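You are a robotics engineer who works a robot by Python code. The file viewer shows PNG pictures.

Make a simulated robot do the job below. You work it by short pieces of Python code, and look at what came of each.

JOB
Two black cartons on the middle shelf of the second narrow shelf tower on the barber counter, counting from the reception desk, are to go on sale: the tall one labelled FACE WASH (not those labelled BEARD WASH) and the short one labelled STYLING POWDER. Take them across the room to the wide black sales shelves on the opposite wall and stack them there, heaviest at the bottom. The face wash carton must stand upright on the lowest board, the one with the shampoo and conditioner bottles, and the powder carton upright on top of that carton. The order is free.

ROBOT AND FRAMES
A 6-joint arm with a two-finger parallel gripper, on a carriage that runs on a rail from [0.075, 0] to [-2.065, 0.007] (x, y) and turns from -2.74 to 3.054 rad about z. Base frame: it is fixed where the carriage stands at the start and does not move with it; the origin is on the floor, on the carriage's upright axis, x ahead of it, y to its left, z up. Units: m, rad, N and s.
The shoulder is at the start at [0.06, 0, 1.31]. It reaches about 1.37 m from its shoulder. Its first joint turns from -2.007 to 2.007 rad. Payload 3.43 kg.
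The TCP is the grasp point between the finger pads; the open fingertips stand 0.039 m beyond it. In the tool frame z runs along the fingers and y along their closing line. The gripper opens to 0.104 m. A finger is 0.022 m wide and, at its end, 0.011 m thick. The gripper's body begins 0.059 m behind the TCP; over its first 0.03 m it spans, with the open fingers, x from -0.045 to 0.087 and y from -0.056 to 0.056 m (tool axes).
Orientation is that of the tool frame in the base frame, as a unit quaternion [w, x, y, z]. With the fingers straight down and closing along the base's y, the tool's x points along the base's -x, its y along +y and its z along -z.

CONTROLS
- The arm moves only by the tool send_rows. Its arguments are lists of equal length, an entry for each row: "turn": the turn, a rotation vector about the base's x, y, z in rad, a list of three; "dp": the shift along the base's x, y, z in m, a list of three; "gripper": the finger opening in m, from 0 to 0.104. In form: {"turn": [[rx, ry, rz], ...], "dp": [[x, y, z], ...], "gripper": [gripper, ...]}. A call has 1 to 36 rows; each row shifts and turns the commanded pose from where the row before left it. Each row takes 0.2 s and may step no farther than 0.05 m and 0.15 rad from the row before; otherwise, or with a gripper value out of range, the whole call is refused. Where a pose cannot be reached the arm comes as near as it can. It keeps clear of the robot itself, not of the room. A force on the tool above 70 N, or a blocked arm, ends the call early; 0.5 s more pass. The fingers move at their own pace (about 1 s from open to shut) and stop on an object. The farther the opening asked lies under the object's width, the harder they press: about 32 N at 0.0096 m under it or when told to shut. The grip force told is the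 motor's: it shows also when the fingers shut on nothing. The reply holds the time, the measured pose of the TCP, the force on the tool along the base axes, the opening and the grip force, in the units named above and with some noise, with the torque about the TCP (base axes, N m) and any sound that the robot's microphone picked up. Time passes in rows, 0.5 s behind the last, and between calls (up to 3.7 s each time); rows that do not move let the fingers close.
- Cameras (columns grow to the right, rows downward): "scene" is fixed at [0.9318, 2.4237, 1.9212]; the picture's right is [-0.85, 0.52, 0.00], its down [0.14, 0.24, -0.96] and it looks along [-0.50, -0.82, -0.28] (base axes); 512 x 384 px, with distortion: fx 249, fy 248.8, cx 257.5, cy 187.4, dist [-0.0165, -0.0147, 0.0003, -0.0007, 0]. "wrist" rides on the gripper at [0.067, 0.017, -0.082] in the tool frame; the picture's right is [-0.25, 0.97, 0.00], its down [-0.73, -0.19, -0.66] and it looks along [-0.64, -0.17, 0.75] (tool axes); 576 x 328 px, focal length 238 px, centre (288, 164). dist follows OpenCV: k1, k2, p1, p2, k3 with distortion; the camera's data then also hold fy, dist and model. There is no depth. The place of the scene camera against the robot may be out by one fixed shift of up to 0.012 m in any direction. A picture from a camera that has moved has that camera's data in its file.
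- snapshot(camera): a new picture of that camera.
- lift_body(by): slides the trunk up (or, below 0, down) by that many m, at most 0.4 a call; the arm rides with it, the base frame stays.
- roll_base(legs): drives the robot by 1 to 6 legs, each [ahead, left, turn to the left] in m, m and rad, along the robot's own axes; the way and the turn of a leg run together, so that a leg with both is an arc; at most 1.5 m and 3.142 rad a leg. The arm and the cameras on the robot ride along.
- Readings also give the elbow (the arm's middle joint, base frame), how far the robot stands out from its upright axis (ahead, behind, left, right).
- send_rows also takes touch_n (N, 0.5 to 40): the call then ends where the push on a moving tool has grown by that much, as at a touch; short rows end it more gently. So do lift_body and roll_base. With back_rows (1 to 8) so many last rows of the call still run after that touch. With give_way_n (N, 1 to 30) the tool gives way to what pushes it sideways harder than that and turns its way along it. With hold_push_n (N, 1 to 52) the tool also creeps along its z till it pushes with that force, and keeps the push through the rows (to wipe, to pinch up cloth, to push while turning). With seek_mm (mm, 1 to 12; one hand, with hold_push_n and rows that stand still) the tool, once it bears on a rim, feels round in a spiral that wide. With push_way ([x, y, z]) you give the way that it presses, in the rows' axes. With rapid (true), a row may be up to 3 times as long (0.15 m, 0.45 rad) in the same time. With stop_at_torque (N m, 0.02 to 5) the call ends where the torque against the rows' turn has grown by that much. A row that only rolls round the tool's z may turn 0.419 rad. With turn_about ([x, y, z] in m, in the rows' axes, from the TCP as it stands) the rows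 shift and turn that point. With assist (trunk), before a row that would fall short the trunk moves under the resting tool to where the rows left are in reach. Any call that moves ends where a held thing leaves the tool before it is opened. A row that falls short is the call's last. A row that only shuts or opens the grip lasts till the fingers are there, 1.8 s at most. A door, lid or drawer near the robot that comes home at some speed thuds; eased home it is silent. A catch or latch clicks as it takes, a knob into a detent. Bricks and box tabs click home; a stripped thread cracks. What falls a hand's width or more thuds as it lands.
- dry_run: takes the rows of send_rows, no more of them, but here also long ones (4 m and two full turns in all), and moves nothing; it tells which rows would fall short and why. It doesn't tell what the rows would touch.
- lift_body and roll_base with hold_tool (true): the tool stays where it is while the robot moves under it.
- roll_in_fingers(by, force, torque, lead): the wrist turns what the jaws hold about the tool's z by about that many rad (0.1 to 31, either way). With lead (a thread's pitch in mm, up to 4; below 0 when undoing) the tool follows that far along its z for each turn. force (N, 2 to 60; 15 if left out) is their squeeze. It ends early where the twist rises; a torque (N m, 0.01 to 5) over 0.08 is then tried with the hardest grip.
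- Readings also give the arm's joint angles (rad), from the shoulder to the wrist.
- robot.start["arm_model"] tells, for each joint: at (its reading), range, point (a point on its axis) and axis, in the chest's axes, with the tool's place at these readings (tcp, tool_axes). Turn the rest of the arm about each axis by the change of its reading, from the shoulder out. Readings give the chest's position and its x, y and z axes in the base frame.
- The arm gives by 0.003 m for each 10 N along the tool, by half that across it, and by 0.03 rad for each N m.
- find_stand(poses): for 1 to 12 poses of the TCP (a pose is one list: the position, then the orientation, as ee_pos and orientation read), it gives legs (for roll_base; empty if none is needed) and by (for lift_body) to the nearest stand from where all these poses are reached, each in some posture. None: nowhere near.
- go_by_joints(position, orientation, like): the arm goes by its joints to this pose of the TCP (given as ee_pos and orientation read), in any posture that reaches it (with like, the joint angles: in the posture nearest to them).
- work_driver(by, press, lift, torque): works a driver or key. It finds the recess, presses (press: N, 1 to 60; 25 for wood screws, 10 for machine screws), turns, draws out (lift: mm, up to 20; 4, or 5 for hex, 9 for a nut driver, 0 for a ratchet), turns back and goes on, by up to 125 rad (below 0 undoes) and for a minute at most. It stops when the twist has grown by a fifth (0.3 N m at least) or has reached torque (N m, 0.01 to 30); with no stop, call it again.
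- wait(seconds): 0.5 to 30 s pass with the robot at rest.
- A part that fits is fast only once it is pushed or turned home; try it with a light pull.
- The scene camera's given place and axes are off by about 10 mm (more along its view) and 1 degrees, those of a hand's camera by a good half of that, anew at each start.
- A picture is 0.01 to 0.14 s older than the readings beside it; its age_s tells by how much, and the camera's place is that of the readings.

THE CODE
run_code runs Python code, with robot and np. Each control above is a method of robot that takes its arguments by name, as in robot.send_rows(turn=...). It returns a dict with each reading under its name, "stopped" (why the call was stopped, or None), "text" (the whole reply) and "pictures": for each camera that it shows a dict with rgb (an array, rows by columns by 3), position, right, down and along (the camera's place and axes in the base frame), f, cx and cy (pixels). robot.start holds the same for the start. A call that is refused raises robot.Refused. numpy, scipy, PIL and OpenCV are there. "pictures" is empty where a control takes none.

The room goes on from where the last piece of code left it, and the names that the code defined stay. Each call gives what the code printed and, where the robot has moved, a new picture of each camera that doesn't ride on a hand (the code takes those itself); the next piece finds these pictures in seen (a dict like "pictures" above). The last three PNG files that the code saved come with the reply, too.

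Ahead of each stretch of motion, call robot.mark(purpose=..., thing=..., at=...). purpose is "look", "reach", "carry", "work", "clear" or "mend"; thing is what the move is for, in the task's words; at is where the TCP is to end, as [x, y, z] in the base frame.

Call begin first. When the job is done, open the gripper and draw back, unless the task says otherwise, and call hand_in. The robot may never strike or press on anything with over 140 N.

Request:
begin()

```text
The code runs in /workdir/runs/start0.
t: 0.0
ee_pos: [0.5829, 0.1471, 1.7819]
orientation: [0.001, 0.001, 1.0, 0.0]
ft_force: [-0.5, -0.7, 0.2]
wrist_torque: [0.01, -0.01, -0.01]
gripper_width: 0.1039
grip_force: 0.1
joint angles: [-0.274, 0.049, 0.0, 1.625, 0.0, 1.468, 0.276]
elbow: [0.1398, 0.0233, 1.9972]
trunk travel left (down, up): [-0.925, 0.065]
robot x, y, heading: [-0.001, -0.0036, -0.004]
stands out: [0.635, 2.296, 0.398, 0.247]
chest position: [-0.0003, 0.0002, 1.3098]
chest axes: [[1.0, 0.0, 0.0], [0.0, 1.0, 0.0], [0.0, 0.0, 1.0]]
at 0 s; pictures: scene
```

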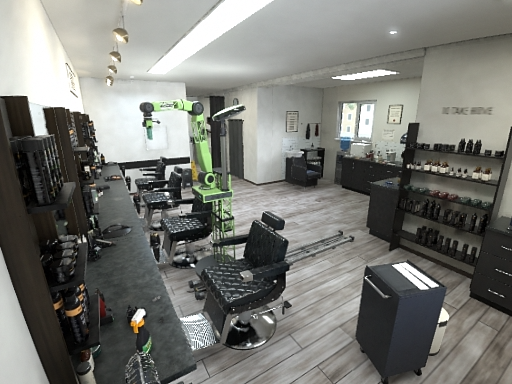

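```python
import numpy as np, cv2
from PIL import Image
for k,v in robot.start.items():
    if k!='pictures': print(k, v)
for c,p in robot.start['pictures'].items():
    print(c,{k:v for k,v in p.items() if k!='rgb'})
r=robot.snapshot(camera='wrist')
print(r.keys())
p=r['pictures']['wrist']
print({k:v for k,v in p.items() if k!='rgb'})
Image.fromarray(p['rgb']).resize((1152,656),Image.LANCZOS).save('w0.png')
s=robot.start['pictures']['scene']
Image.fromarray(s['rgb']).resize((1536,1152),Image.LANCZOS).save('s0.png')
```

```text
stopped None
text t: 0.0
ee_pos: [0.5829, 0.1471, 1.7819]
orientation: [0.001, 0.001, 1.0, 0.0]
ft_force: [-0.5, -0.7, 0.2]
wrist_torque: [0.01, -0.01, -0.01]
gripper_width: 0.1039
grip_force: 0.1
joint angles: [-0.274, 0.049, 0.0, 1.625, 0.0, 1.468, 0.276]
elbow: [0.1398, 0.0233, 1.9972]
trunk travel left (down, up): [-0.925, 0.065]
robot x, y, heading: [-0.001, -0.0036, -0.004]
stands out: [0.635, 2.296, 0.398, 0.247]
chest position: [-0.0003, 0.0002, 1.3098]
chest axes: [[1.0, 0.0, 0.0], [0.0, 1.0, 0.0], [0.0, 0.0, 1.0]]
t 0.0
ee_pos [0.5829, 0.1471, 1.7819]
orientation [0.001, 0.001, 1.0, 0.0]
ft_force [-0.5, -0.7, 0.2]
wrist_torque [0.01, -0.01, -0.01]
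gripper_width 0.1039
grip_force 0.1
joint angles [-0.274, 0.049, 0.0, 1.625, 0.0, 1.468, 0.276]
elbow [0.1398, 0.0233, 1.9972]
trunk travel left (down, up) [-0.925, 0.065]
robot x, y, heading [-0.001, -0.0036, -0.004]
stands out [0.635, 2.296, 0.398, 0.247]
chest position [-0.0003, 0.0002, 1.3098]
chest axes [[1.0, 0.0, 0.0], [0.0, 1.0, 0.0], [0.0, 0.0, 1.0]]
arm_model {'at': [-0.27367, 0.04939, 0.0, 1.62473, 0.00017, 1.46747, 0.27541], 'range': [[-1.95477, 1.95477], [-0.31416, 2.70526], [0.0, 0.0], [0.03491, 2.56563], [-2.86234, 2.86234], [-2.00713, 2.00713], [-3.00197, 3.00197]], 'point': [[0.06, 0.0, -0.1], [0.06, 0.0, 0.0], [0.0698, 0.0028, 0.2067], [0.1374, 0.0217, 0.6869], [0.283, 0.0626, 0.7179], [0.5825, 0.1467, 0.6856], [0.5825, 0.1467, 0.6156]], 'axis': [[0.0, 0.0, -1.0], [-0.2703, 0.9628, 0.0], [0.0, 0.0, 0.0], [-0.2703, 0.9628, 0.0], [0.9576, 0.2689, -0.1031], [-0.2703, 0.9628, 0.0001], [0.0, 0.0001, -1.0]], 'slides': [False, False, False, False, False, False, False], 'tcp': [0.5825, 0.1468, 0.4711], 'tool_axes': [[-1.0, 0.0017, 0.0], [0.0017, 1.0, 0.0001], [0.0, 0.0001, -1.0]]}
scene {'position': array([0.9318, 2.4237, 1.9212]), 'right': array([-0.8543,  0.5198,  0.    ]), 'down': array([ 0.1431,  0.2351, -0.9614]), 'along': array([-0.4998, -0.8213, -0.2752]), 'f': 249.0, 'cx': 257.5, 'cy': 187.4, 'fy': 248.8, 'dist': array([-0.0165, -0.0147,  0.0003, -0.0007,  0.    ]), 'model': 'radial', 'age_s': 0.059}
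wrist {'position': array([0.5166, 0.1645, 1.8628]), 'right': array([2.547e-01, 9.670e-01, 7.000e-04]), 'down': array([ 0.7282, -0.1924,  0.6577]), 'along': array([ 0.6362, -0.167 , -0.7533]), 'f': 238.4, 'cx': 288.0, 'cy': 164.0, 'age_s': 0.047}
dict_keys(['stopped', 'text', 'taken', 'pictures'])
{'position': array([0.5166, 0.1645, 1.8628]), 'right': array([2.547e-01, 9.670e-01, 7.000e-04]), 'down': array([ 0.7282, -0.1924,  0.6577]), 'along': array([ 0.6362, -0.167 , -0.7533]), 'f': 238.4, 'cx': 288.0, 'cy': 164.0, 'age_s': 0.047}
at 0 s; pictures: w0.png, s0.png
```

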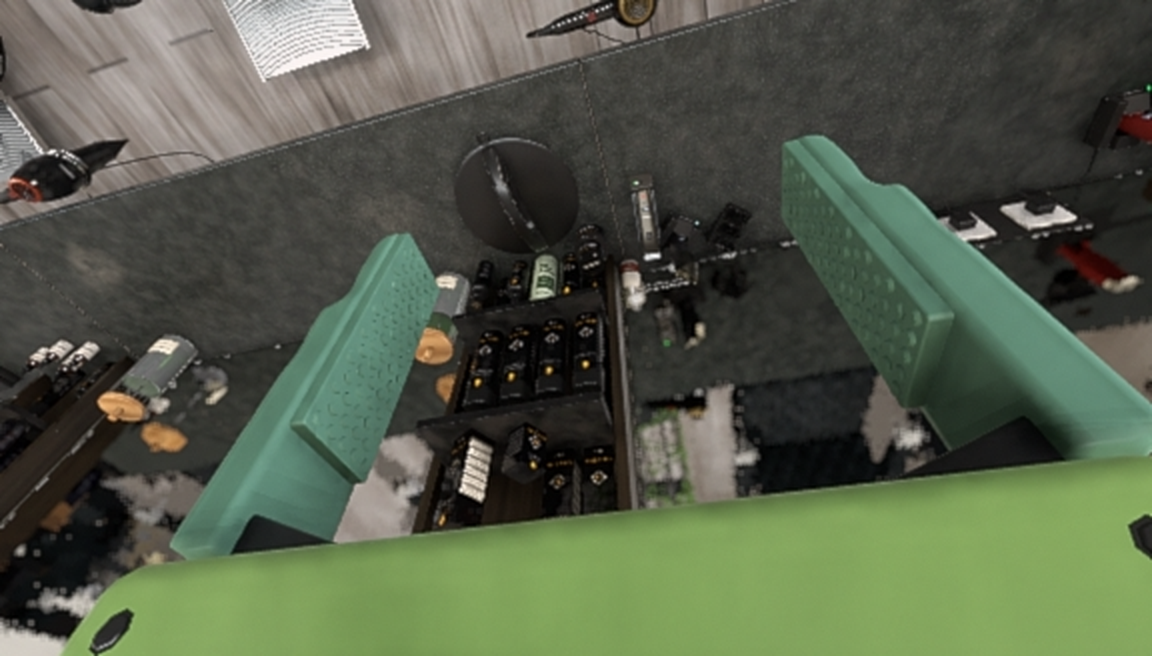

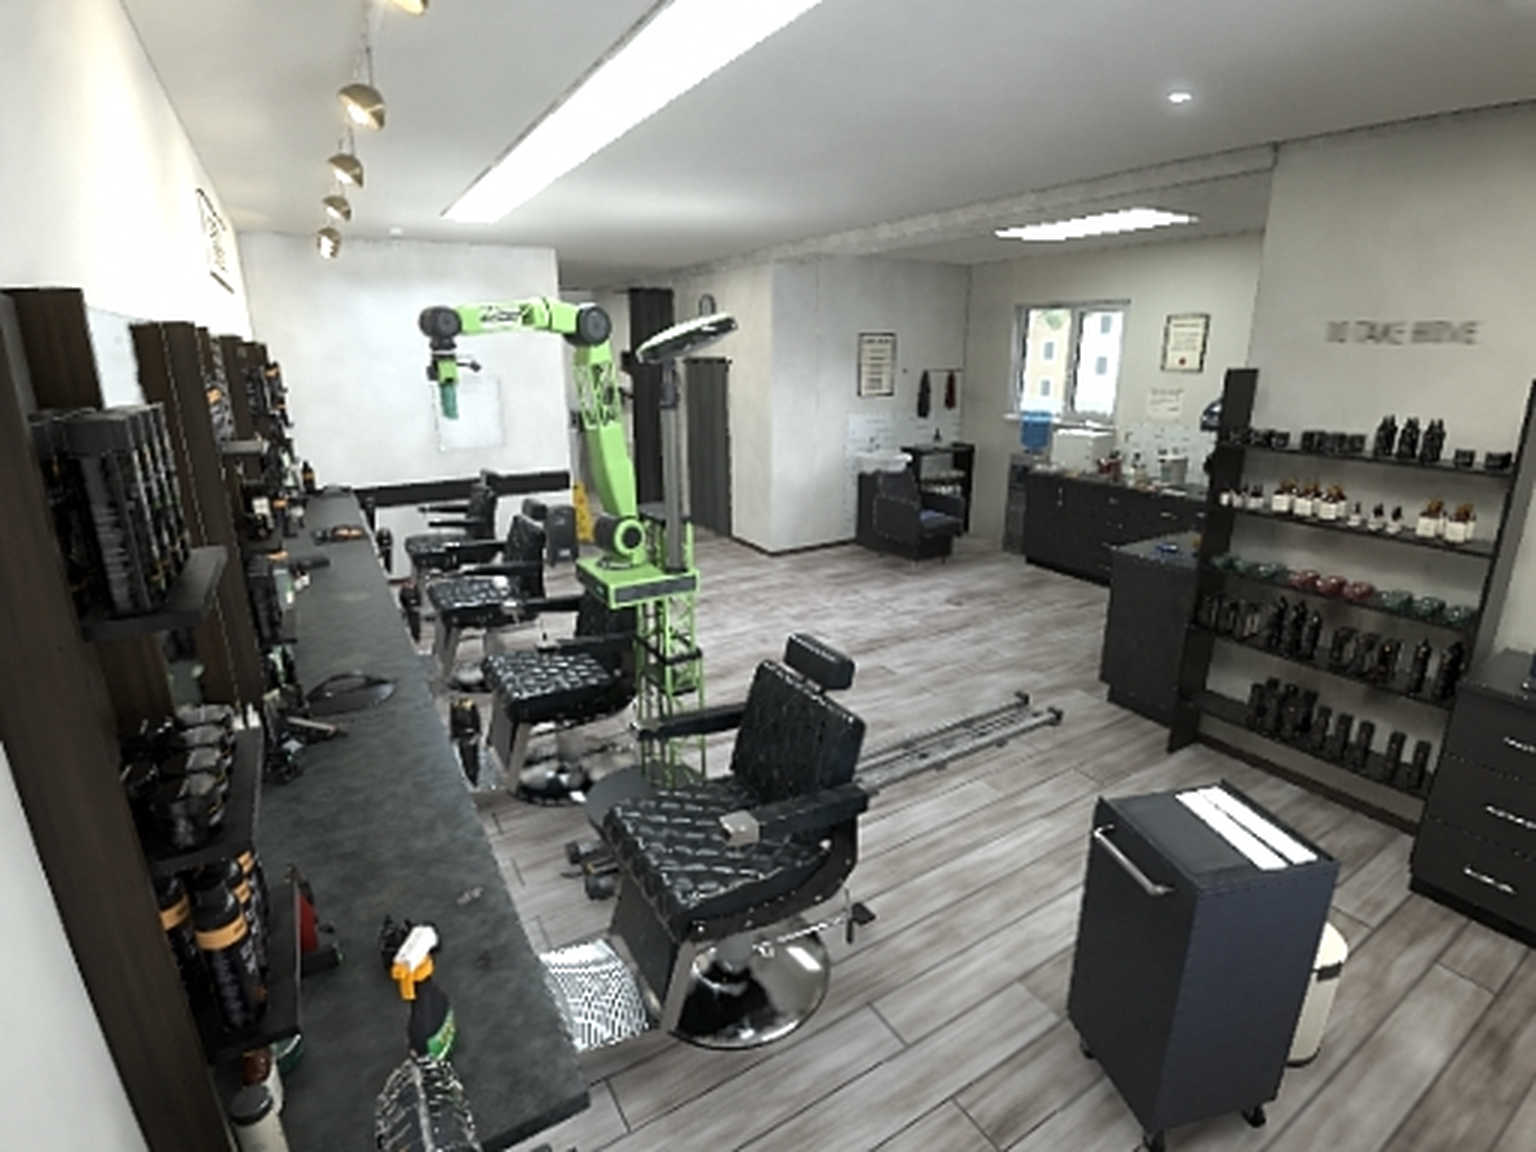

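```python
W0=p
im=Image.fromarray(p['rgb'])
crop=im.crop((180,110,350,280)).rotate(180).resize((1190,1190),Image.BICUBIC)
a=np.asarray(crop).astype(float)/255
Image.fromarray((a**0.6*255).astype(np.uint8)).save('w0c.png')
sc=Image.fromarray(s['rgb'])
a=np.asarray(sc.crop((370,110,512,310)).resize((994,1400),Image.BICUBIC)).astype(float)/255
Image.fromarray((a**0.6*255).astype(np.uint8)).save('s0c.png')
a=np.asarray(sc.crop((0,80,150,300)).resize((900,1320),Image.BICUBIC)).astype(float)/255
Image.fromarray((a**0.6*255).astype(np.uint8)).save('s0d.png')
```

```text
at 0 s; pictures: w0c.png, s0c.png, s0d.png
```

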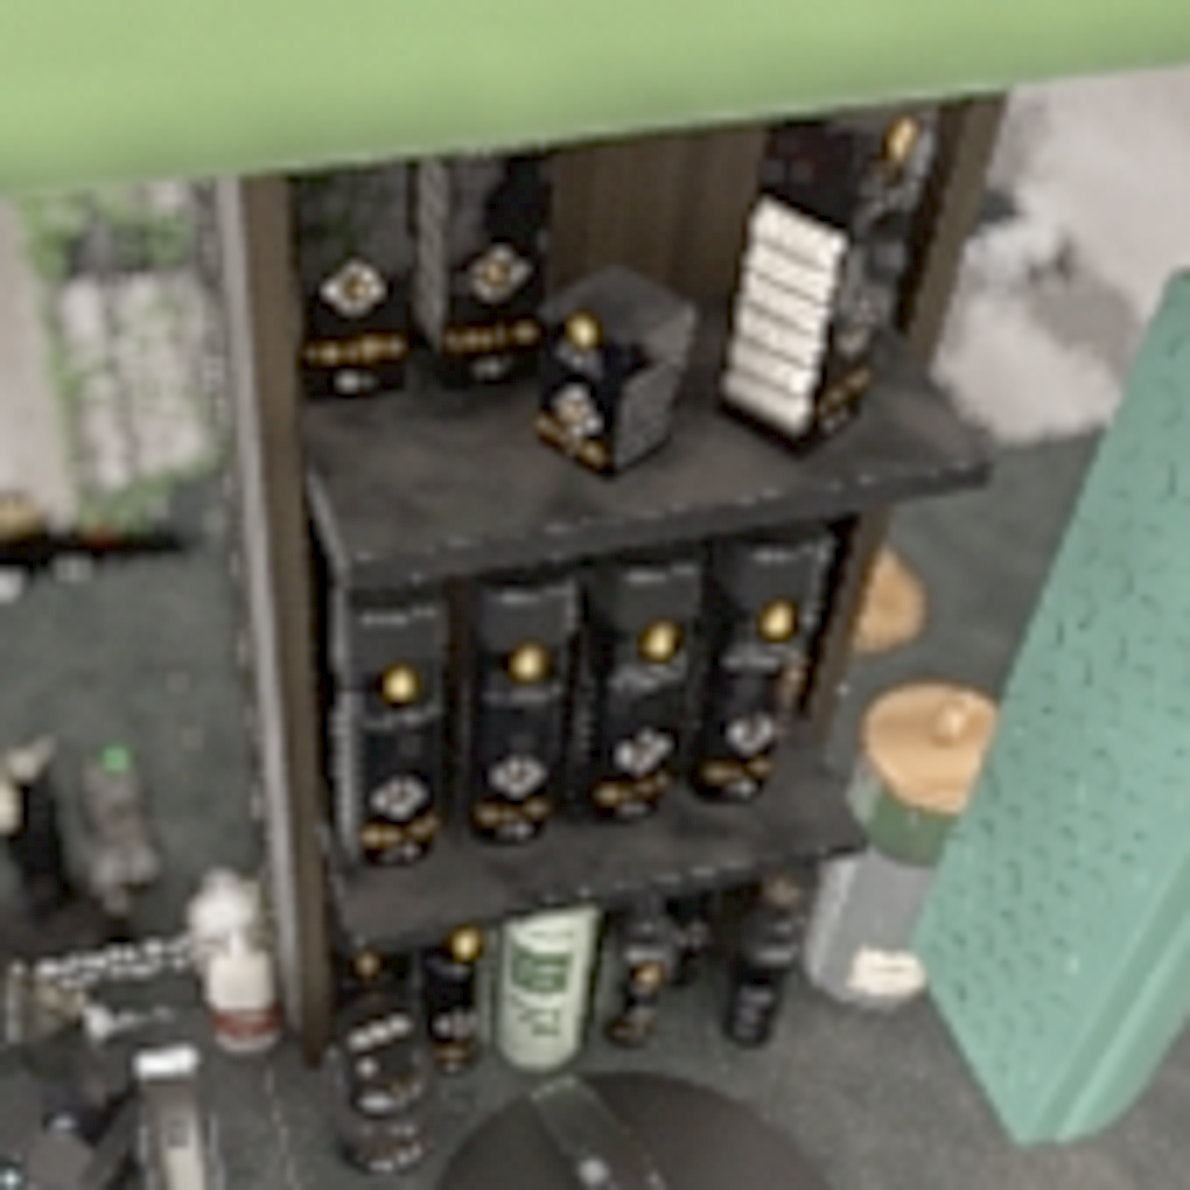

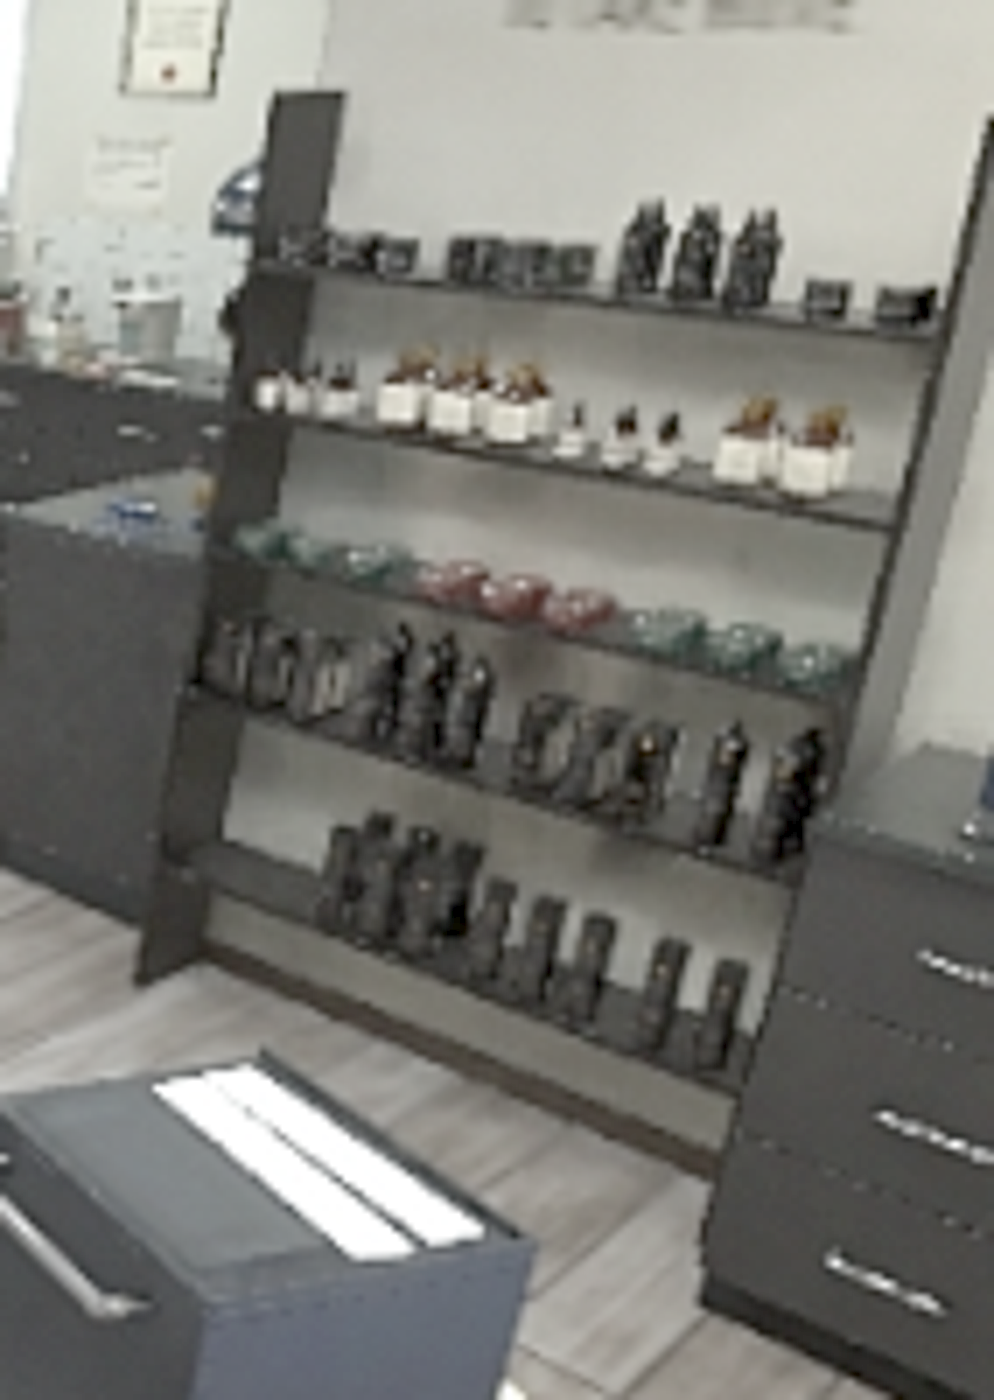

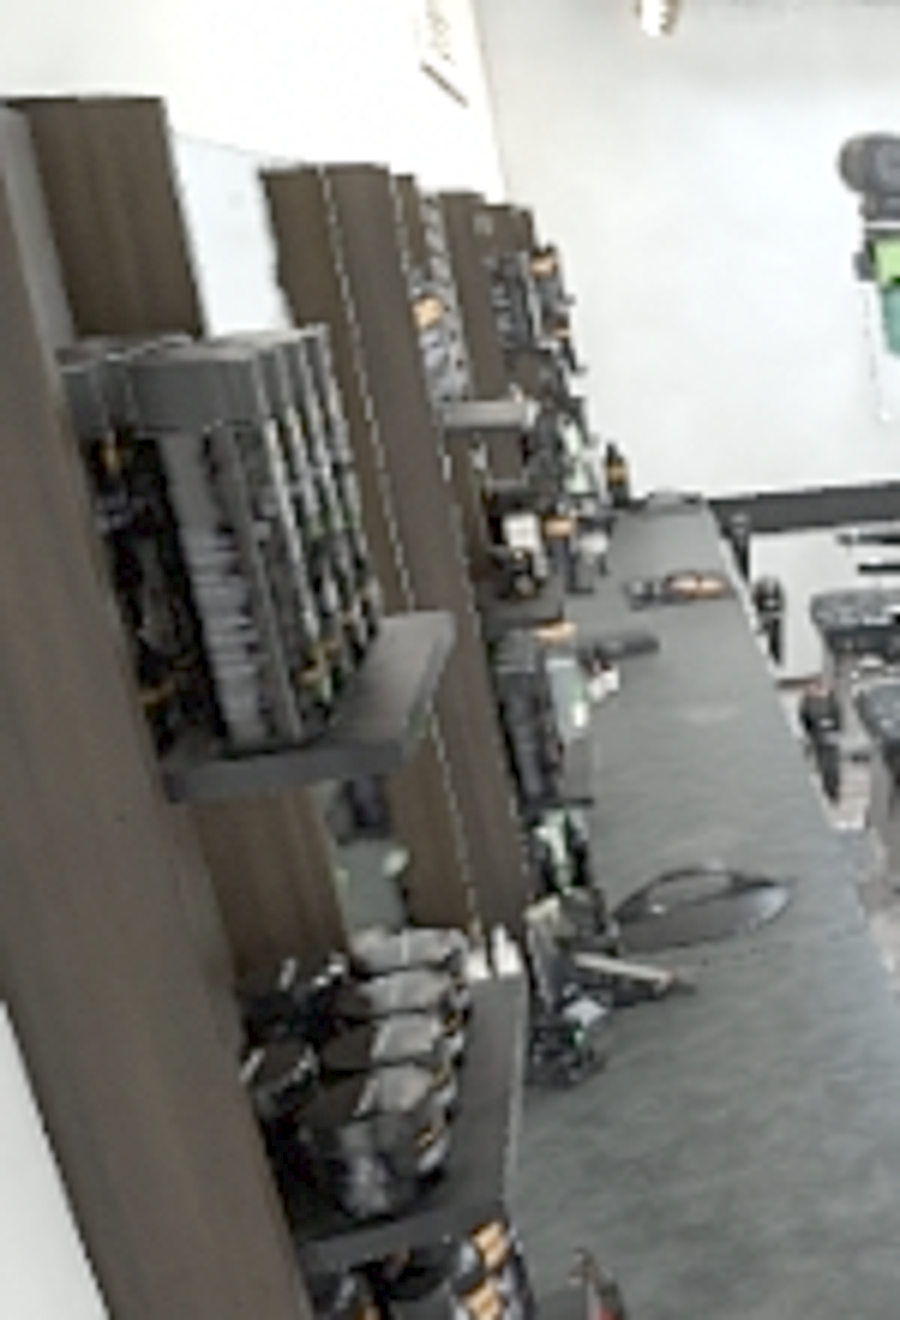

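```python
from scipy.spatial.transform import Rotation as Rot
S0=s
def ray(cam,u,v):
    if 'dist' in cam:
        K=np.array([[cam['f'],0,cam['cx']],[0,cam['fy'],cam['cy']],[0,0,1.]])
        x,y=cv2.undistortPoints(np.array([[[u,v]]],float),K,np.array(cam['dist'],float)).ravel()
    else:
        x,y=(u-cam['cx'])/cam['f'],(v-cam['cy'])/cam['f']
    d=np.array(cam['along'])+x*np.array(cam['right'])+y*np.array(cam['down'])
    return np.array(cam['position']),d/np.linalg.norm(d)
def hit(cam,u,v,ax,val):
    o,d=ray(cam,u,v); return o+d*(val-o[ax])/d[ax]
def proj(cam,P):
    P=np.atleast_2d(P)-np.array(cam['position'])
    z=P@np.array(cam['along']); x=P@np.array(cam['right'])/z; y=P@np.array(cam['down'])/z
    if 'dist' in cam:
        k1,k2,p1,p2,k3=cam['dist']; r2=x*x+y*y; g=1+k1*r2+k2*r2**2+k3*r2**3
        x,y=x*g+2*p1*x*y+p2*(r2+2*x*x), y*g+p1*(r2+2*y*y)+2*p2*x*y
    return np.stack([cam['cx']+cam['f']*x,cam['cy']+cam.get('fy',cam['f'])*y],1)
def tri(obs):
    A=np.zeros((3,3));b=np.zeros(3)
    for cam,u,v in obs:
        o,d=ray(cam,u,v);M=np.eye(3)-np.outer(d,d);A+=M;b+=M@o
    P=np.linalg.solve(A,b)
    return P,[np.round(proj(c,P)[0]-[u,v],1) for c,u,v in obs]
np.set_printoptions(precision=4,suppress=True)
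sc_=lambda x,y:(370+x/7-0.5,110+y/7-0.5)
print('left post foot front',hit(S0,*sc_(137,985),2,0))
print('left post foot back',hit(S0,*sc_(200,962),2,0))
print('cabinet foot',hit(S0,*sc_(700,1305),2,0))
print('rail end',hit(S0,1022/3,704/3,2,0.03),hit(S0,1058/3,720/3,2,0.03))
x0=hit(S0,*sc_(137,985),2,0)[0]
for n,q in dict(b1L=(168,868),b1R=(742,1090),b2L=(195,692),b2R=(803,880),b3L=(215,548),b3R=(855,700),bottle=(340,930),top=(275,92)).items():
    print(n,hit(S0,*sc_(*q),0,x0))
wc=lambda x,y:(350-x/7-0.5,280-y/7-0.5)
sd=lambda x,y:(x/6-0.5,80+y/6-0.5)
print('mid shelf corner near',tri([(W0,*wc(345,570)),(S0,*sd(555,612))]))
print('white label',tri([(W0,*wc(785,310)),(S0,*sd(522,535))]))
print('round mirror',tri([(W0,516/2,195/2),(S0,*sd(700,910))]))
print('powder',tri([(W0,*wc(610,400)),(S0,*sd(522,580))]))
print('chair', hit(S0,750/3,985/3,2,0), hit(S0,555/3,780/3,2,0))
print('trolley',hit(S0,1153/3,1145/3,2,0),hit(S0,1255/3,1122/3,2,0),hit(S0,1088/3,1055/3,2,0))
```

```text
left post foot front [-2.4637  0.6332  0.    ]
left post foot back [-2.6749  0.6501  0.    ]
cabinet foot [-2.2896  1.7222  0.    ]
rail end [-2.1992 -0.0613  0.03  ] [-2.215   0.1671  0.03  ]
b1L [-2.4637  0.6565  0.2852]
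b1R [-2.4637  1.6558  0.3002]
b2L [-2.4637  0.6515  0.6744]
b2R [-2.4637  1.6576  0.6804]
b3L [-2.4637  0.6445  0.9757]
b3R [-2.4637  1.6612  0.9844]
bottle [-2.4637  1.0024  0.2991]
top [-2.4637  0.6229  1.851 ]
mid shelf corner near (array([1.0631, 0.0593, 1.4032]), [array([0.2, 4.8]), array([1.5, 1.2])])
white label (array([ 1.0993, -0.146 ,  1.4756]), [array([-0.1,  5.3]), array([1.4, 1.4])])
round mirror (array([ 0.9522, -0.0863,  0.8767]), [array([0.3, 2.9]), array([1.4, 0.3])])
powder (array([ 1.1073, -0.0732,  1.4295]), [array([0., 3.]), array([0.9, 0.8])])
chair [0.0158 0.7834 0.    ] [ 0.2114 -0.6983  0.    ]
trolley [-0.5967  1.7635  0.    ] [-0.8752  1.8766  0.    ] [-0.6775  1.5053  0.    ]
at 0 s; pictures: none, as the robot has not moved
```

```python
for zs in (1.385,1.40):
  print('z',zs)
  for n,q in dict(shL=(345,570),shR=(988,462),shLb=(308,465),shRb=(905,345),tF=(800,455),tL=(722,408),tR=(862,405),pF=(610,475),pL=(535,438),pR=(668,432),b1L=(303,398),b1R=(405,390),b2L=(443,385),b2R=(540,372)).items():
    print(n,hit(W0,*wc(*q),2,zs))
AM=robot.start['arm_model']
at=np.array(AM['at']);rng=np.array(AM['range']);pts=np.array(AM['point']);axs=np.array(AM['axis'])
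def fk(q,full=False):
    R=np.eye(3);t=np.zeros(3);J=[]
    for i in range(7):
        J.append(R@pts[i]+t)
        if i==2: continue
        a=axs[i]/np.linalg.norm(axs[i])
        Ri=Rot.from_rotvec(a*(q[i]-at[i])).as_matrix()
        t=t+R@(pts[i]-Ri@pts[i]);R=R@Ri
    P=R@np.array(AM['tcp'])+t;Rt=R@np.array(AM['tool_axes']).T
    return (P,Rt,np.array(J)) if full else (P,Rt)
from scipy.optimize import least_squares
idx=[0,1,3,4,5,6]
def ik(P,R,q0,chest=np.array([0,0,1.31]),head=0.):
    Rc=Rot.from_euler('z',head).as_matrix()
    Pl=Rc.T@(P-chest);Rl=Rc.T@R
    def f(x):
        q=np.zeros(7);q[idx]=x;p,r=fk(q)
        return np.r_[p-Pl,0.3*Rot.from_matrix(r@Rl.T).as_rotvec()]
    x0=np.clip(np.array(q0)[idx],rng[idx,0]+1e-4,rng[idx,1]-1e-4)
    s=least_squares(f,x0,bounds=(rng[idx,0],rng[idx,1]))
    q=np.zeros(7);q[idx]=s.x
    return q,np.linalg.norm(s.fun)
def Rtool(yaw,pitch,camup=True):
    z=np.array([np.cos(yaw)*np.cos(pitch),np.sin(yaw)*np.cos(pitch),-np.sin(pitch)])
    x=np.array([np.cos(yaw)*np.sin(pitch),np.sin(yaw)*np.sin(pitch),np.cos(pitch)])
    if not camup:x=-x
    return np.stack([x,np.cross(z,x),z],1)
def allik(P,R,**k):
    out=[]
    for q5 in(-2.5,-1,0,1,2.5):
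        for q6 in(-1,1):
            for q7 in(-2.5,0,2.5):
                q,e=ik(P,R,[0,0.6,0,1.6,q5,q6,q7],**k)
                if e<1e-3 and not any(np.abs(q-o).max()<0.02 for o in out): out.append(q)
    return out
for yaw in(-45,-20,0,20,45):
    print(yaw,allik(np.array([1.1,-0.13,1.48]),Rtool(np.radians(yaw),0.15)))
```

```text
z 1.385
shL [1.0626 0.0594 1.385 ]
shR [ 1.0605 -0.2459  1.385 ]
shLb [1.1389 0.0596 1.385 ]
shRb [ 1.1578 -0.2502  1.385 ]
tF [ 1.0877 -0.1637  1.385 ]
tL [ 1.1315 -0.142   1.385 ]
tR [ 1.1165 -0.2081  1.385 ]
pF [ 1.0961 -0.0732  1.385 ]
pL [ 1.1318 -0.0481  1.385 ]
pR [ 1.1201 -0.1103  1.385 ]
b1L [1.191 0.051 1.385]
b1R [1.1847 0.0017 1.385 ]
b2L [ 1.184  -0.0173  1.385 ]
b2R [ 1.1823 -0.0663  1.385 ]
z 1.4
shL [1.0454 0.0627 1.4   ]
shR [ 1.0434 -0.2331  1.4   ]
shLb [1.1194 0.0629 1.4   ]
shRb [ 1.1377 -0.2371  1.4   ]
tF [ 1.0698 -0.1534  1.4   ]
tL [ 1.1122 -0.1324  1.4   ]
tR [ 1.0977 -0.1964  1.4   ]
pF [ 1.0779 -0.0658  1.4   ]
pL [ 1.1124 -0.0415  1.4   ]
pR [ 1.1012 -0.1017  1.4   ]
b1L [1.1698 0.0546 1.4   ]
b1R [1.1637 0.0068 1.4   ]
b2L [ 1.163  -0.0116  1.4   ]
b2R [ 1.1614 -0.059   1.4   ]
-45 [array([-0.0225,  0.764 ,  0.    ,  1.5156, -2.0046,  0.9072, -0.7708]), array([-0.0224,  0.764 ,  0.    ,  1.5154,  1.1369, -0.9071,  2.3708])]
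-20 [array([ 0.0682,  0.7083,  0.    ,  1.6464, -2.6896,  0.6789, -0.3182]), array([ 0.0682,  0.7083,  0.    ,  1.6462,  0.4519, -0.6787,  2.8234])]
0 [array([ 0.1557,  0.7031,  0.    ,  1.6584, -0.2544, -0.6546, -2.9615])]
20 [array([ 0.2363,  0.7335,  0.    ,  1.587 , -0.8793, -0.7883, -2.5348]), array([0.2364, 0.7335, 0.    , 1.5871, 2.2624, 0.7884, 0.6066])]
45 [array([ 0.3047,  0.818 ,  0.    ,  1.3887, -1.3998, -1.0966, -2.2112]), array([0.3048, 0.8181, 0.    , 1.3887, 1.7417, 1.0966, 0.9303])]
at 0 s; pictures: none, as the robot has not moved
```

```python
def q2R(q): return Rot.from_quat([q[1],q[2],q[3],q[0]]).as_matrix()
def R2q(R):
    x=Rot.from_matrix(R).as_quat(); return [x[3],x[0],x[1],x[2]]
ST=dict(robot.start)
def upd(r):
    for k,v in r.items():
        if k!='pictures': ST[k]=v
    print(r['text']); return r
def cur(): return np.array(ST['ee_pos']),q2R(ST['orientation'])
def rows_from(poses,grips):
    P,R=cur();turn=[];dp=[]
    for p,r in poses:
        dp.append((p-P).tolist());turn.append(Rot.from_matrix(r@R.T).as_rotvec().tolist());P,R=p,r
    if np.isscalar(grips): grips=[grips]*len(poses)
    print('rows',len(dp),'max step',np.linalg.norm(dp,axis=1).max().round(4),np.linalg.norm(turn,axis=1).max().round(4))
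    return dict(turn=turn,dp=dp,gripper=[float(g) for g in grips])
def ease(n,a=0.25):
    t=(np.arange(n)+0.5)/n
    v=np.minimum(1,np.minimum(t,1-t)/a); v=np.sin(v*np.pi/2)
    return np.cumsum(v)/v.sum()
def line(P1,R1,n,start=None,a=0.25):
    P,R=start if start is not None else cur()
    rv=Rot.from_matrix(R1@R.T).as_rotvec()
    return [(P+(np.array(P1)-P)*s,Rot.from_rotvec(rv*s).as_matrix()@R) for s in ease(n,a)]
C1=np.array([1.124,-0.175,1.385]);yaw=np.radians(30)
R1=Rtool(yaw,0.0)
P1=C1-0.25*R1[:,2]+[0,0,0.165]
q0=np.array(ST['joint angles'])
q1,e=ik(P1,R1,[0.3,0.6,0,1.7,2,1,0.7]);print(P1,q1,e)
P0,R0=cur()
poses=[]
for s_ in ease(30):
    p_,r_=fk(q0+(q1-q0)*s_)
    u,_,vt=np.linalg.svd(r_);r_=u@vt
    poses.append((P0+(P1-P0)*s_,r_))
poses[-1]=(P1,R1)
q=q0
for p_,r_ in poses[::3]:
    q,e=ik(p_,r_,q);print(p_,r_[:,2],q,round(e,4))
rw=rows_from(poses,np.linspace(0.104,0.082,30))
print(robot.dry_run(**rw)['text'])
Pp=np.array([-2.55,0.83,0.42])
print(robot.find_stand(poses=[list(Pp)+R2q(Rtool(np.pi,0)),list(Pp+[0.25,0,0.05])+R2q(Rtool(np.pi,0))]))
```

```text
[ 0.9075 -0.3     1.55  ] [0.5517 0.6001 0.     1.7868 1.9459 1.2389 0.6911] 1.7477582950372195e-09
[0.5843 0.1452 1.7809] [-0.0045  0.0072 -1.    ] [-0.2668  0.052   0.      1.622   0.0083  1.47    0.2741] 0.0
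[0.6038 0.1183 1.767 ] [-0.0568  0.1144 -0.9918] [-0.1669  0.0805  0.      1.6219  0.1232  1.4773  0.2516] 0.0
[0.6395 0.0691 1.7415] [-0.114   0.3173 -0.9415] [-0.0016  0.1421  0.      1.6226  0.3239  1.5007  0.24  ] 0.0
[0.6791 0.0145 1.7131] [-0.1097  0.5345 -0.838 ] [0.1547 0.2189 0.     1.6276 0.5373 1.5261 0.2695] 0.0
[ 0.7188 -0.0401  1.6848] [-0.0301  0.7171 -0.6964] [0.2837 0.2979 0.     1.6401 0.7484 1.535  0.3336] 0.0
[ 0.7584 -0.0946  1.6565] [ 0.1172  0.8386 -0.532 ] [0.3873 0.3737 0.     1.6623 0.9648 1.5181 0.4178] 0.0
[ 0.798  -0.1492  1.6282] [ 0.3136  0.8777 -0.3623] [0.4663 0.4431 0.     1.694  1.1931 1.4728 0.5069] 0.0
[ 0.8377 -0.2038  1.5999] [ 0.5313  0.8221 -0.2044] [0.5203 0.5051 0.     1.7318 1.4403 1.4025 0.5882] 0.0
[ 0.8759 -0.2565  1.5726] [ 0.7306  0.6783 -0.0778] [0.5477 0.5587 0.     1.7668 1.7041 1.3176 0.6518] 0.0
[ 0.902  -0.2925  1.5539] [ 0.8453  0.5342 -0.0115] [0.5522 0.5931 0.     1.7843 1.9025 1.253  0.6852] 0.0
rows 30 max step 0.0244 0.1198
would fall short: row 16, 17, 18, 19, 20, 21, 22, 23, 24, 25, 26, 27, 28, 29 (row 16: the arm would meet the robot's body; short by 0.014 m and 0.07 rad; no clear posture reaches the last pose from here; with assist the robot looks for a place from which the rows are in reach)
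{'stopped': None, 'text': 'legs: None\nby: None', 'legs': None, 'by': None, 'pictures': {}}
at 0 s; pictures: scene
```

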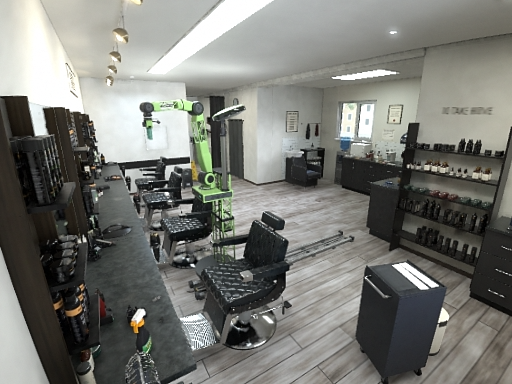

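```python
def dry(P,R,via=None):
    Pc,Rc=cur();turn=[];dp=[]
    for p,r in (via or [])+[(P,R)]:
        dp.append((np.array(p)-Pc).tolist());turn.append(Rot.from_matrix(r@Rc.T).as_rotvec().tolist());Pc,Rc=np.array(p),r
    try: return robot.dry_run(turn=turn,dp=dp,gripper=[0.1]*len(dp))['text']
    except robot.Refused as e: return 'REF '+str(e)
print('pure shift',dry(P1,R0))
print('pure shift to row16 pos',dry(poses[16][0],R0))
print('turn only',dry(P0,poses[16][1]))
print('camdown',dry(P1,Rtool(yaw,0,False)))
print('camup via camdown -',dry(P1,R1,via=[(P1,Rtool(yaw,0,False)),(P1,Rtool(yaw,0,False)@Rot.from_euler('z',-np.pi/2).as_matrix())]))
print('camup via camdown +',dry(P1,R1,via=[(P1,Rtool(yaw,0,False)),(P1,Rtool(yaw,0,False)@Rot.from_euler('z',np.pi/2).as_matrix())]))
for P in (P1,C1+[0,0,0.11]):
    print(robot.find_stand(poses=[list(P)+R2q(R1)])['text'])
for P in ([-2.55,0.83,0.42],[-2.3,0.83,0.45],[-2.55,0.83,0.6],[-2.3,0.5,1.0],[-1.5,0.8,1.0],[-0.5,0.8,1.4]):
  for yw in (180,150,120):
    for cu in (True,False):
        print(P,yw,cu,robot.find_stand(poses=[list(P)+R2q(Rtool(np.radians(yw),0.1,cu))])['text'].replace('\n',' '))
```

```text
pure shift every row is in reach
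pure shift to row16 pos every row is in reach
turn only every row is in reach
camdown would fall short: row 1 (row 1: the arm would meet the robot's body; short by 0.206 m and 0.559 rad; no clear posture reaches the last pose from here; with assist the robot looks for a place from which the rows are in reach)
camup via camdown - would fall short: row 1, 2, 3 (row 1: the arm would meet the robot's body; short by 0.206 m and 0.559 rad; no clear posture reaches the last pose from here; with assist the robot looks for a place from which the rows are in reach)
camup via camdown + would fall short: row 1, 2, 3 (row 1: the arm would meet the robot's body; short by 0.206 m and 0.559 rad; no clear posture reaches the last pose from here; with assist the robot looks for a place from which the rows are in reach)
legs: [[0.0, 0.0, -0.262]]
by: 0.0
legs: [[0.0709, -0.0003, 0.0]]
by: 0.0
[-2.55, 0.83, 0.42] 180 True legs: None by: None
[-2.55, 0.83, 0.42] 180 False legs: None by: None
[-2.55, 0.83, 0.42] 150 True legs: None by: None
[-2.55, 0.83, 0.42] 150 False legs: None by: None
[-2.55, 0.83, 0.42] 120 True legs: None by: None
[-2.55, 0.83, 0.42] 120 False legs: None by: None
[-2.3, 0.83, 0.45] 180 True legs: None by: None
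[-2.3, 0.83, 0.45] 180 False legs: None by: None
[-2.3, 0.83, 0.45] 150 True legs: None by: None
[-2.3, 0.83, 0.45] 150 False legs: None by: None
[-2.3, 0.83, 0.45] 120 True legs: None by: None
[-2.3, 0.83, 0.45] 120 False legs: None by: None
[-2.55, 0.83, 0.6] 180 True legs: None by: None
[-2.55, 0.83, 0.6] 180 False legs: None by: None
[-2.55, 0.83, 0.6] 150 True legs: None by: None
[-2.55, 0.83, 0.6] 150 False legs: None by: None
[-2.55, 0.83, 0.6] 120 True legs: None by: None
[-2.55, 0.83, 0.6] 120 False legs: None by: None
[-2.3, 0.5, 1.0] 180 True legs: [[-1.1965, 0.0043, 0.0], [0.0, 0.0, 1.047]] by: -0.2
[-2.3, 0.5, 1.0] 180 False legs: [[-1.1965, 0.0043, 0.0], [0.0, 0.0, 1.047]] by: -0.2
[-2.3, 0.5, 1.0] 150 True legs: [[-1.1965, 0.0043, 0.0], [0.0, 0.0, 1.047]] by: -0.2
[-2.3, 0.5, 1.0] 150 False legs: [[-1.1965, 0.0043, 0.0], [0.0, 0.0, 1.047]] by: -0.2
[-2.3, 0.5, 1.0] 120 True legs: [[-1.1965, 0.0043, 0.0], [0.0, 0.0, 1.571]] by: -0.2
[-2.3, 0.5, 1.0] 120 False legs: [[-1.1965, 0.0043, 0.0], [0.0, 0.0, 1.571]] by: -0.2
[-1.5, 0.8, 1.0] 180 True legs: [[-0.9715, 0.0035, 0.0], [0.0, 0.0, 0.262]] by: 0.0
[-1.5, 0.8, 1.0] 180 False legs: [[-0.9715, 0.0035, 0.0], [0.0, 0.0, 0.262]] by: 0.0
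[-1.5, 0.8, 1.0] 150 True legs: [[-0.8215, 0.0029, 0.0], [0.0, 0.0, 0.524]] by: 0.0
[-1.5, 0.8, 1.0] 150 False legs: [[-0.8215, 0.0029, 0.0], [0.0, 0.0, 0.524]] by: 0.0
[-1.5, 0.8, 1.0] 120 True legs: [[-0.7513, 0.0027, 0.0], [0.0, 0.0, 1.047]] by: 0.0
[-1.5, 0.8, 1.0] 120 False legs: [[-0.7513, 0.0027, 0.0], [0.0, 0.0, 1.047]] by: 0.0
[-0.5, 0.8, 1.4] 180 True legs: [[-0.0715, 0.0003, 0.0]] by: 0.0
[-0.5, 0.8, 1.4] 180 False legs: [[-0.0715, 0.0003, 0.0]] by: 0.0
[-0.5, 0.8, 1.4] 150 True legs: [[0.0, 0.0, 0.262]] by: 0.0
[-0.5, 0.8, 1.4] 150 False legs: [[0.0, 0.0, 0.262]] by: 0.0
[-0.5, 0.8, 1.4] 120 True legs: [[0.0709, -0.0003, 0.0], [0.0, 0.0, 0.524]] by: 0.0
[-0.5, 0.8, 1.4] 120 False legs: [[0.0, 0.0, 0.262]] by: 0.0
at 0 s; pictures: scene
```

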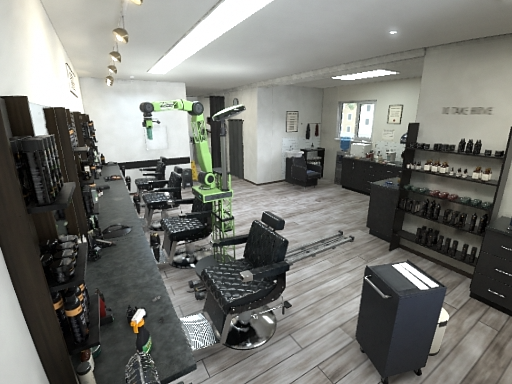

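```python
def fkb(q,chest=None,head=None):
    chest=np.array(ST['chest position']) if chest is None else chest
    Rc=np.array(ST['chest axes']).T if head is None else Rot.from_euler('z',head).as_matrix()
    p,r=fk(q);u,_,vt=np.linalg.svd(Rc@r)
    return Rc@p+chest,u@vt
def dryq(qs):
    ps=[fkb(np.array(q)) for q in qs]
    return dry(*ps[-1],via=ps[:-1])
import re
for q2,q4 in((0.05,1.62),(0.4,1.62),(0.75,1.6),(1.2,1.2)):
  for sg in (1,-1):
    qa=np.array([0,q2,0,q4,0,1.0,0.])
    qs=[qa+[sg*0.1*i,0,0,0,0,0,0] for i in range(19)]
    print(q2,sg,dryq(qs)[:200])
```

```text
0.05 1 would fall short: row 5, 6, 7, 8, 9, 10, 11, 12, 13, 14, 15, 16, 17, 18, 19 (row 5: the arm would meet the robot's body; short by 0.019 m and 0.035 rad; another posture of the arm reaches the last pos
0.05 -1 would fall short: row 5, 6, 7, 8, 9, 10, 11, 12, 13, 14, 15, 16, 17, 18, 19 (row 5: the arm would meet the robot's body; short by 0.02 m and 0.035 rad; the last pose is in reach with the trunk moved b
0.4 1 would fall short: row 5, 6, 7, 8, 9, 10, 11, 12, 13, 14, 15, 16, 17, 18, 19 (row 5: the arm would meet the robot's body; short by 0.025 m and 0.035 rad; another posture of the arm reaches the last pos
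0.4 -1 would fall short: row 5, 6, 7, 8, 9, 10, 11, 12, 13, 14, 15, 16, 17, 18, 19 (row 5: the arm would meet the robot's body; short by 0.022 m and 0.035 rad; no clear posture reaches the last pose from her
0.75 1 would fall short: row 5, 6, 7, 8, 9, 10, 11, 12, 13, 14, 15, 16, 17, 18, 19 (row 5: the arm would meet the robot's body; short by 0.025 m and 0.035 rad; another posture of the arm reaches the last pos
0.75 -1 would fall short: row 5, 6, 7, 8, 9, 10, 11, 12, 13, 14, 15, 16, 17, 18, 19 (row 5: the arm would meet the robot's body; short by 0.024 m and 0.035 rad; another posture of the arm reaches the last pos
1.2 1 would fall short: row 5, 6, 7, 8, 9, 10, 11, 12, 13, 14, 15, 16, 17, 18, 19 (row 5: the arm would meet the robot's body; short by 0.03 m and 0.035 rad; no clear posture reaches the last pose from here
1.2 -1 would fall short: row 5, 6, 7, 8, 9, 10, 11, 12, 13, 14, 15, 16, 17, 18, 19 (row 5: the arm would meet the robot's body; short by 0.027 m and 0.035 rad; no clear posture reaches the last pose from her
at 0 s; pictures: scene
```

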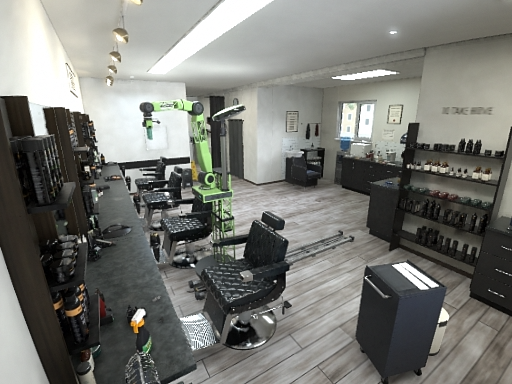

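```python
robot.mark(purpose='reach',thing='FACE WASH carton',at=P1.tolist())
upd(robot.roll_base(legs=[[0,0,-0.30]]))
def snap():
    return robot.snapshot(camera='wrist')['pictures']['wrist']
W1=snap()
print({k:v for k,v in W1.items() if k!='rgb'})
def head(): 
    a=np.array(ST['chest axes']); return np.arctan2(a[0][1],a[0][0])
def ikb(P,R,q0): return ik(np.array(P),R,q0,chest=np.array(ST['chest position']),head=head())
q0=np.array(ST['joint angles'])
q1,e=ikb(P1,R1,[0.3,0.6,0,1.7,2,1,0.7]);print(P1,q1,e)
P0,R0=cur()
poses=[(P0+(P1-P0)*s_,fkb(q0+(q1-q0)*s_)[1]) for s_ in ease(26)]
poses[-1]=(P1,R1)
rw=rows_from(poses,np.linspace(0.104,0.082,26))
print(robot.dry_run(**rw)['text'])
Image.fromarray(W1['rgb']).rotate(180).resize((1152,656),Image.LANCZOS).save('w1.png')
```

```text
t: 1.5
ee_pos: [0.5993, -0.0321, 1.7807]
orientation: [-0.001, 0.151, 0.989, 0.0]
ft_force: [-0.1, 0.0, 0.3]
wrist_torque: [0.04, -0.01, -0.01]
gripper_width: 0.1039
grip_force: 0.0
joint angles: [-0.274, 0.049, 0.0, 1.625, 0.0, 1.468, 0.276]
elbow: [0.1392, -0.0207, 1.9957]
trunk travel left (down, up): [-0.925, 0.065]
robot x, y, heading: [0.001, 0.0008, -0.303]
stands out: [0.635, 2.234, 0.398, 0.8]
chest position: [-0.0003, 0.0002, 1.3098]
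chest axes: [[0.9552, -0.296, 0.0], [0.296, 0.9552, 0.0], [0.0, 0.0, 1.0]]
{'position': array([0.5415, 0.0043, 1.8635]), 'right': array([0.5295, 0.8484, 0.0003]), 'down': array([ 0.6398, -0.3994,  0.6566]), 'along': array([ 0.5571, -0.3474, -0.7542]), 'f': 238.4, 'cx': 288.0, 'cy': 164.0, 'age_s': 0.02}
[ 0.9075 -0.3     1.55  ] [0.2298 0.5929 0.     1.8023 1.9663 1.2285 0.6772] 1.4296092397843475e-09
rows 26 max step 0.022 0.1276
every row is in reach
at 1 s; pictures: scene, w1.png
```

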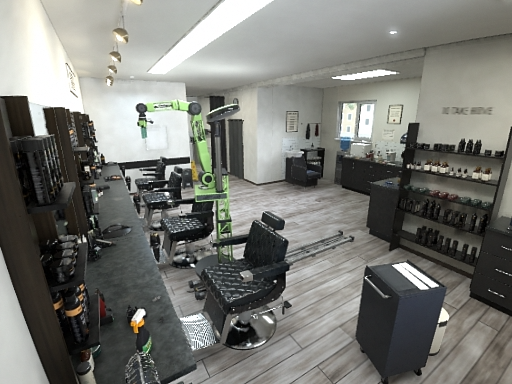

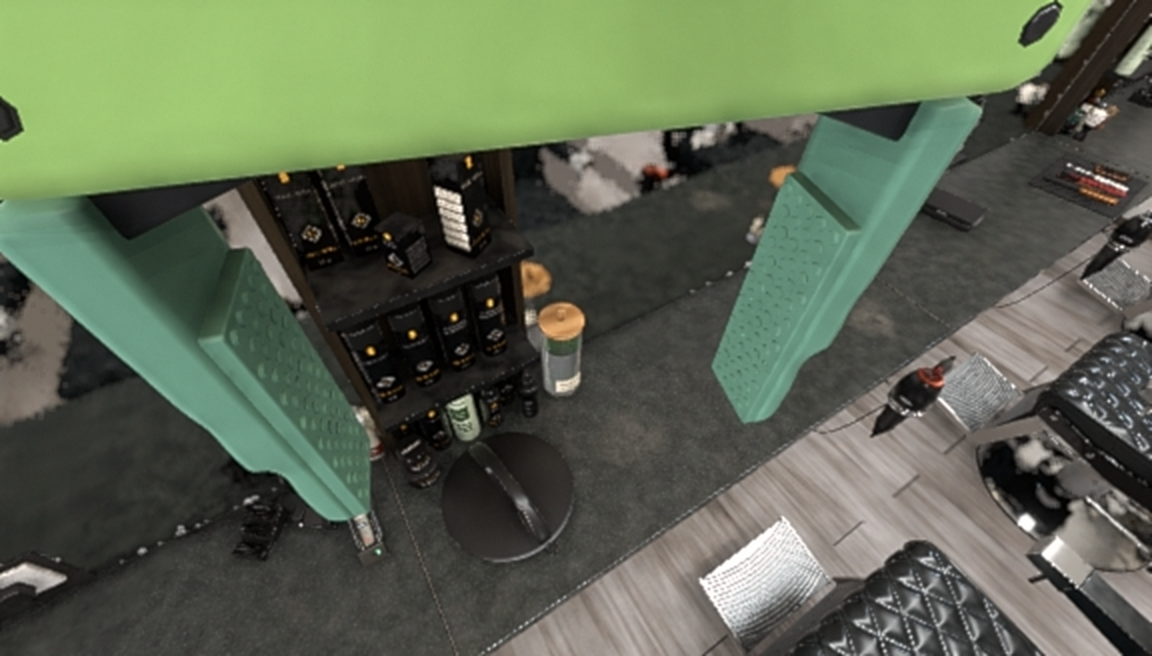

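```python
robot.mark(purpose='reach',thing='FACE WASH carton',at=P1.tolist())
upd(robot.send_rows(**rw))
W2=snap()
def show(cam,name,box=None,k=2,g=0.65):
    im=Image.fromarray(cam['rgb'])
    if box is None: box=(0,0,im.width,im.height)
    im=im.crop(box);im=im.resize((im.width*k,im.height*k),Image.BICUBIC)
    Image.fromarray(((np.asarray(im)/255.)**g*255).astype(np.uint8)).save(name)
show(W2,'w2.png')
```

```text
t: 7.2
ee_pos: [0.9094, -0.3006, 1.5517]
orientation: [-0.182, 0.684, 0.182, 0.682]
ft_force: [0.3, 0.0, 0.0]
wrist_torque: [-0.02, -0.01, -0.01]
gripper_width: 0.0817
grip_force: 0.0
joint angles: [0.229, 0.59, 0.0, 1.803, 1.967, 1.223, 0.679]
elbow: [0.4232, -0.2296, 1.8552]
joints allow a turn about the tool's z of: [2.269, -3.665]
trunk travel left (down, up): [-0.925, 0.065]
robot x, y, heading: [0.001, 0.0008, -0.303]
stands out: [1.018, 2.234, 0.398, 0.801]
chest position: [-0.0003, 0.0003, 1.3098]
chest axes: [[0.9551, -0.2962, 0.0], [0.2962, 0.9551, 0.0], [0.0, 0.0, 1.0]]
at 7 s; pictures: scene, w2.png
```

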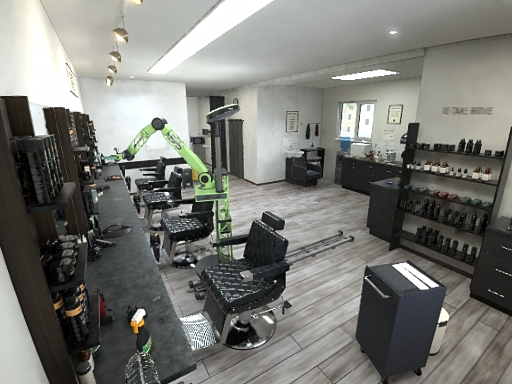

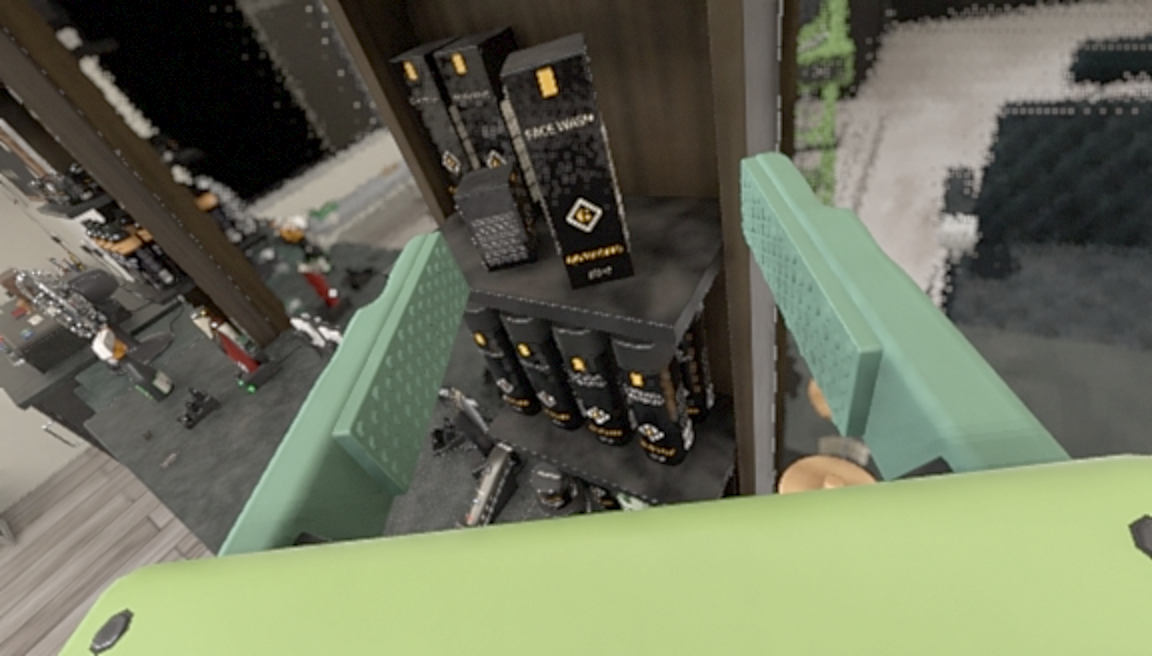

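```python
show(W2,'a.png',(210,5,350,175),7,0.55)
show(W1,'b.png',(305,175,425,265),10,0.55)
show(W0,'c.png',(205,195,315,275),10,0.55)
print({k:v for k,v in W2.items() if k!='rgb'})
```

```text
{'position': array([ 0.8456, -0.3558,  1.6193]), 'right': array([ 0.4802, -0.8397, -0.2536]), 'down': array([-0.6666, -0.1614, -0.7277]), 'along': array([ 0.5701,  0.5185, -0.6372]), 'f': 238.4, 'cx': 288.0, 'cy': 164.0, 'age_s': 0.036}
at 7 s; pictures: a.png, b.png, c.png
```

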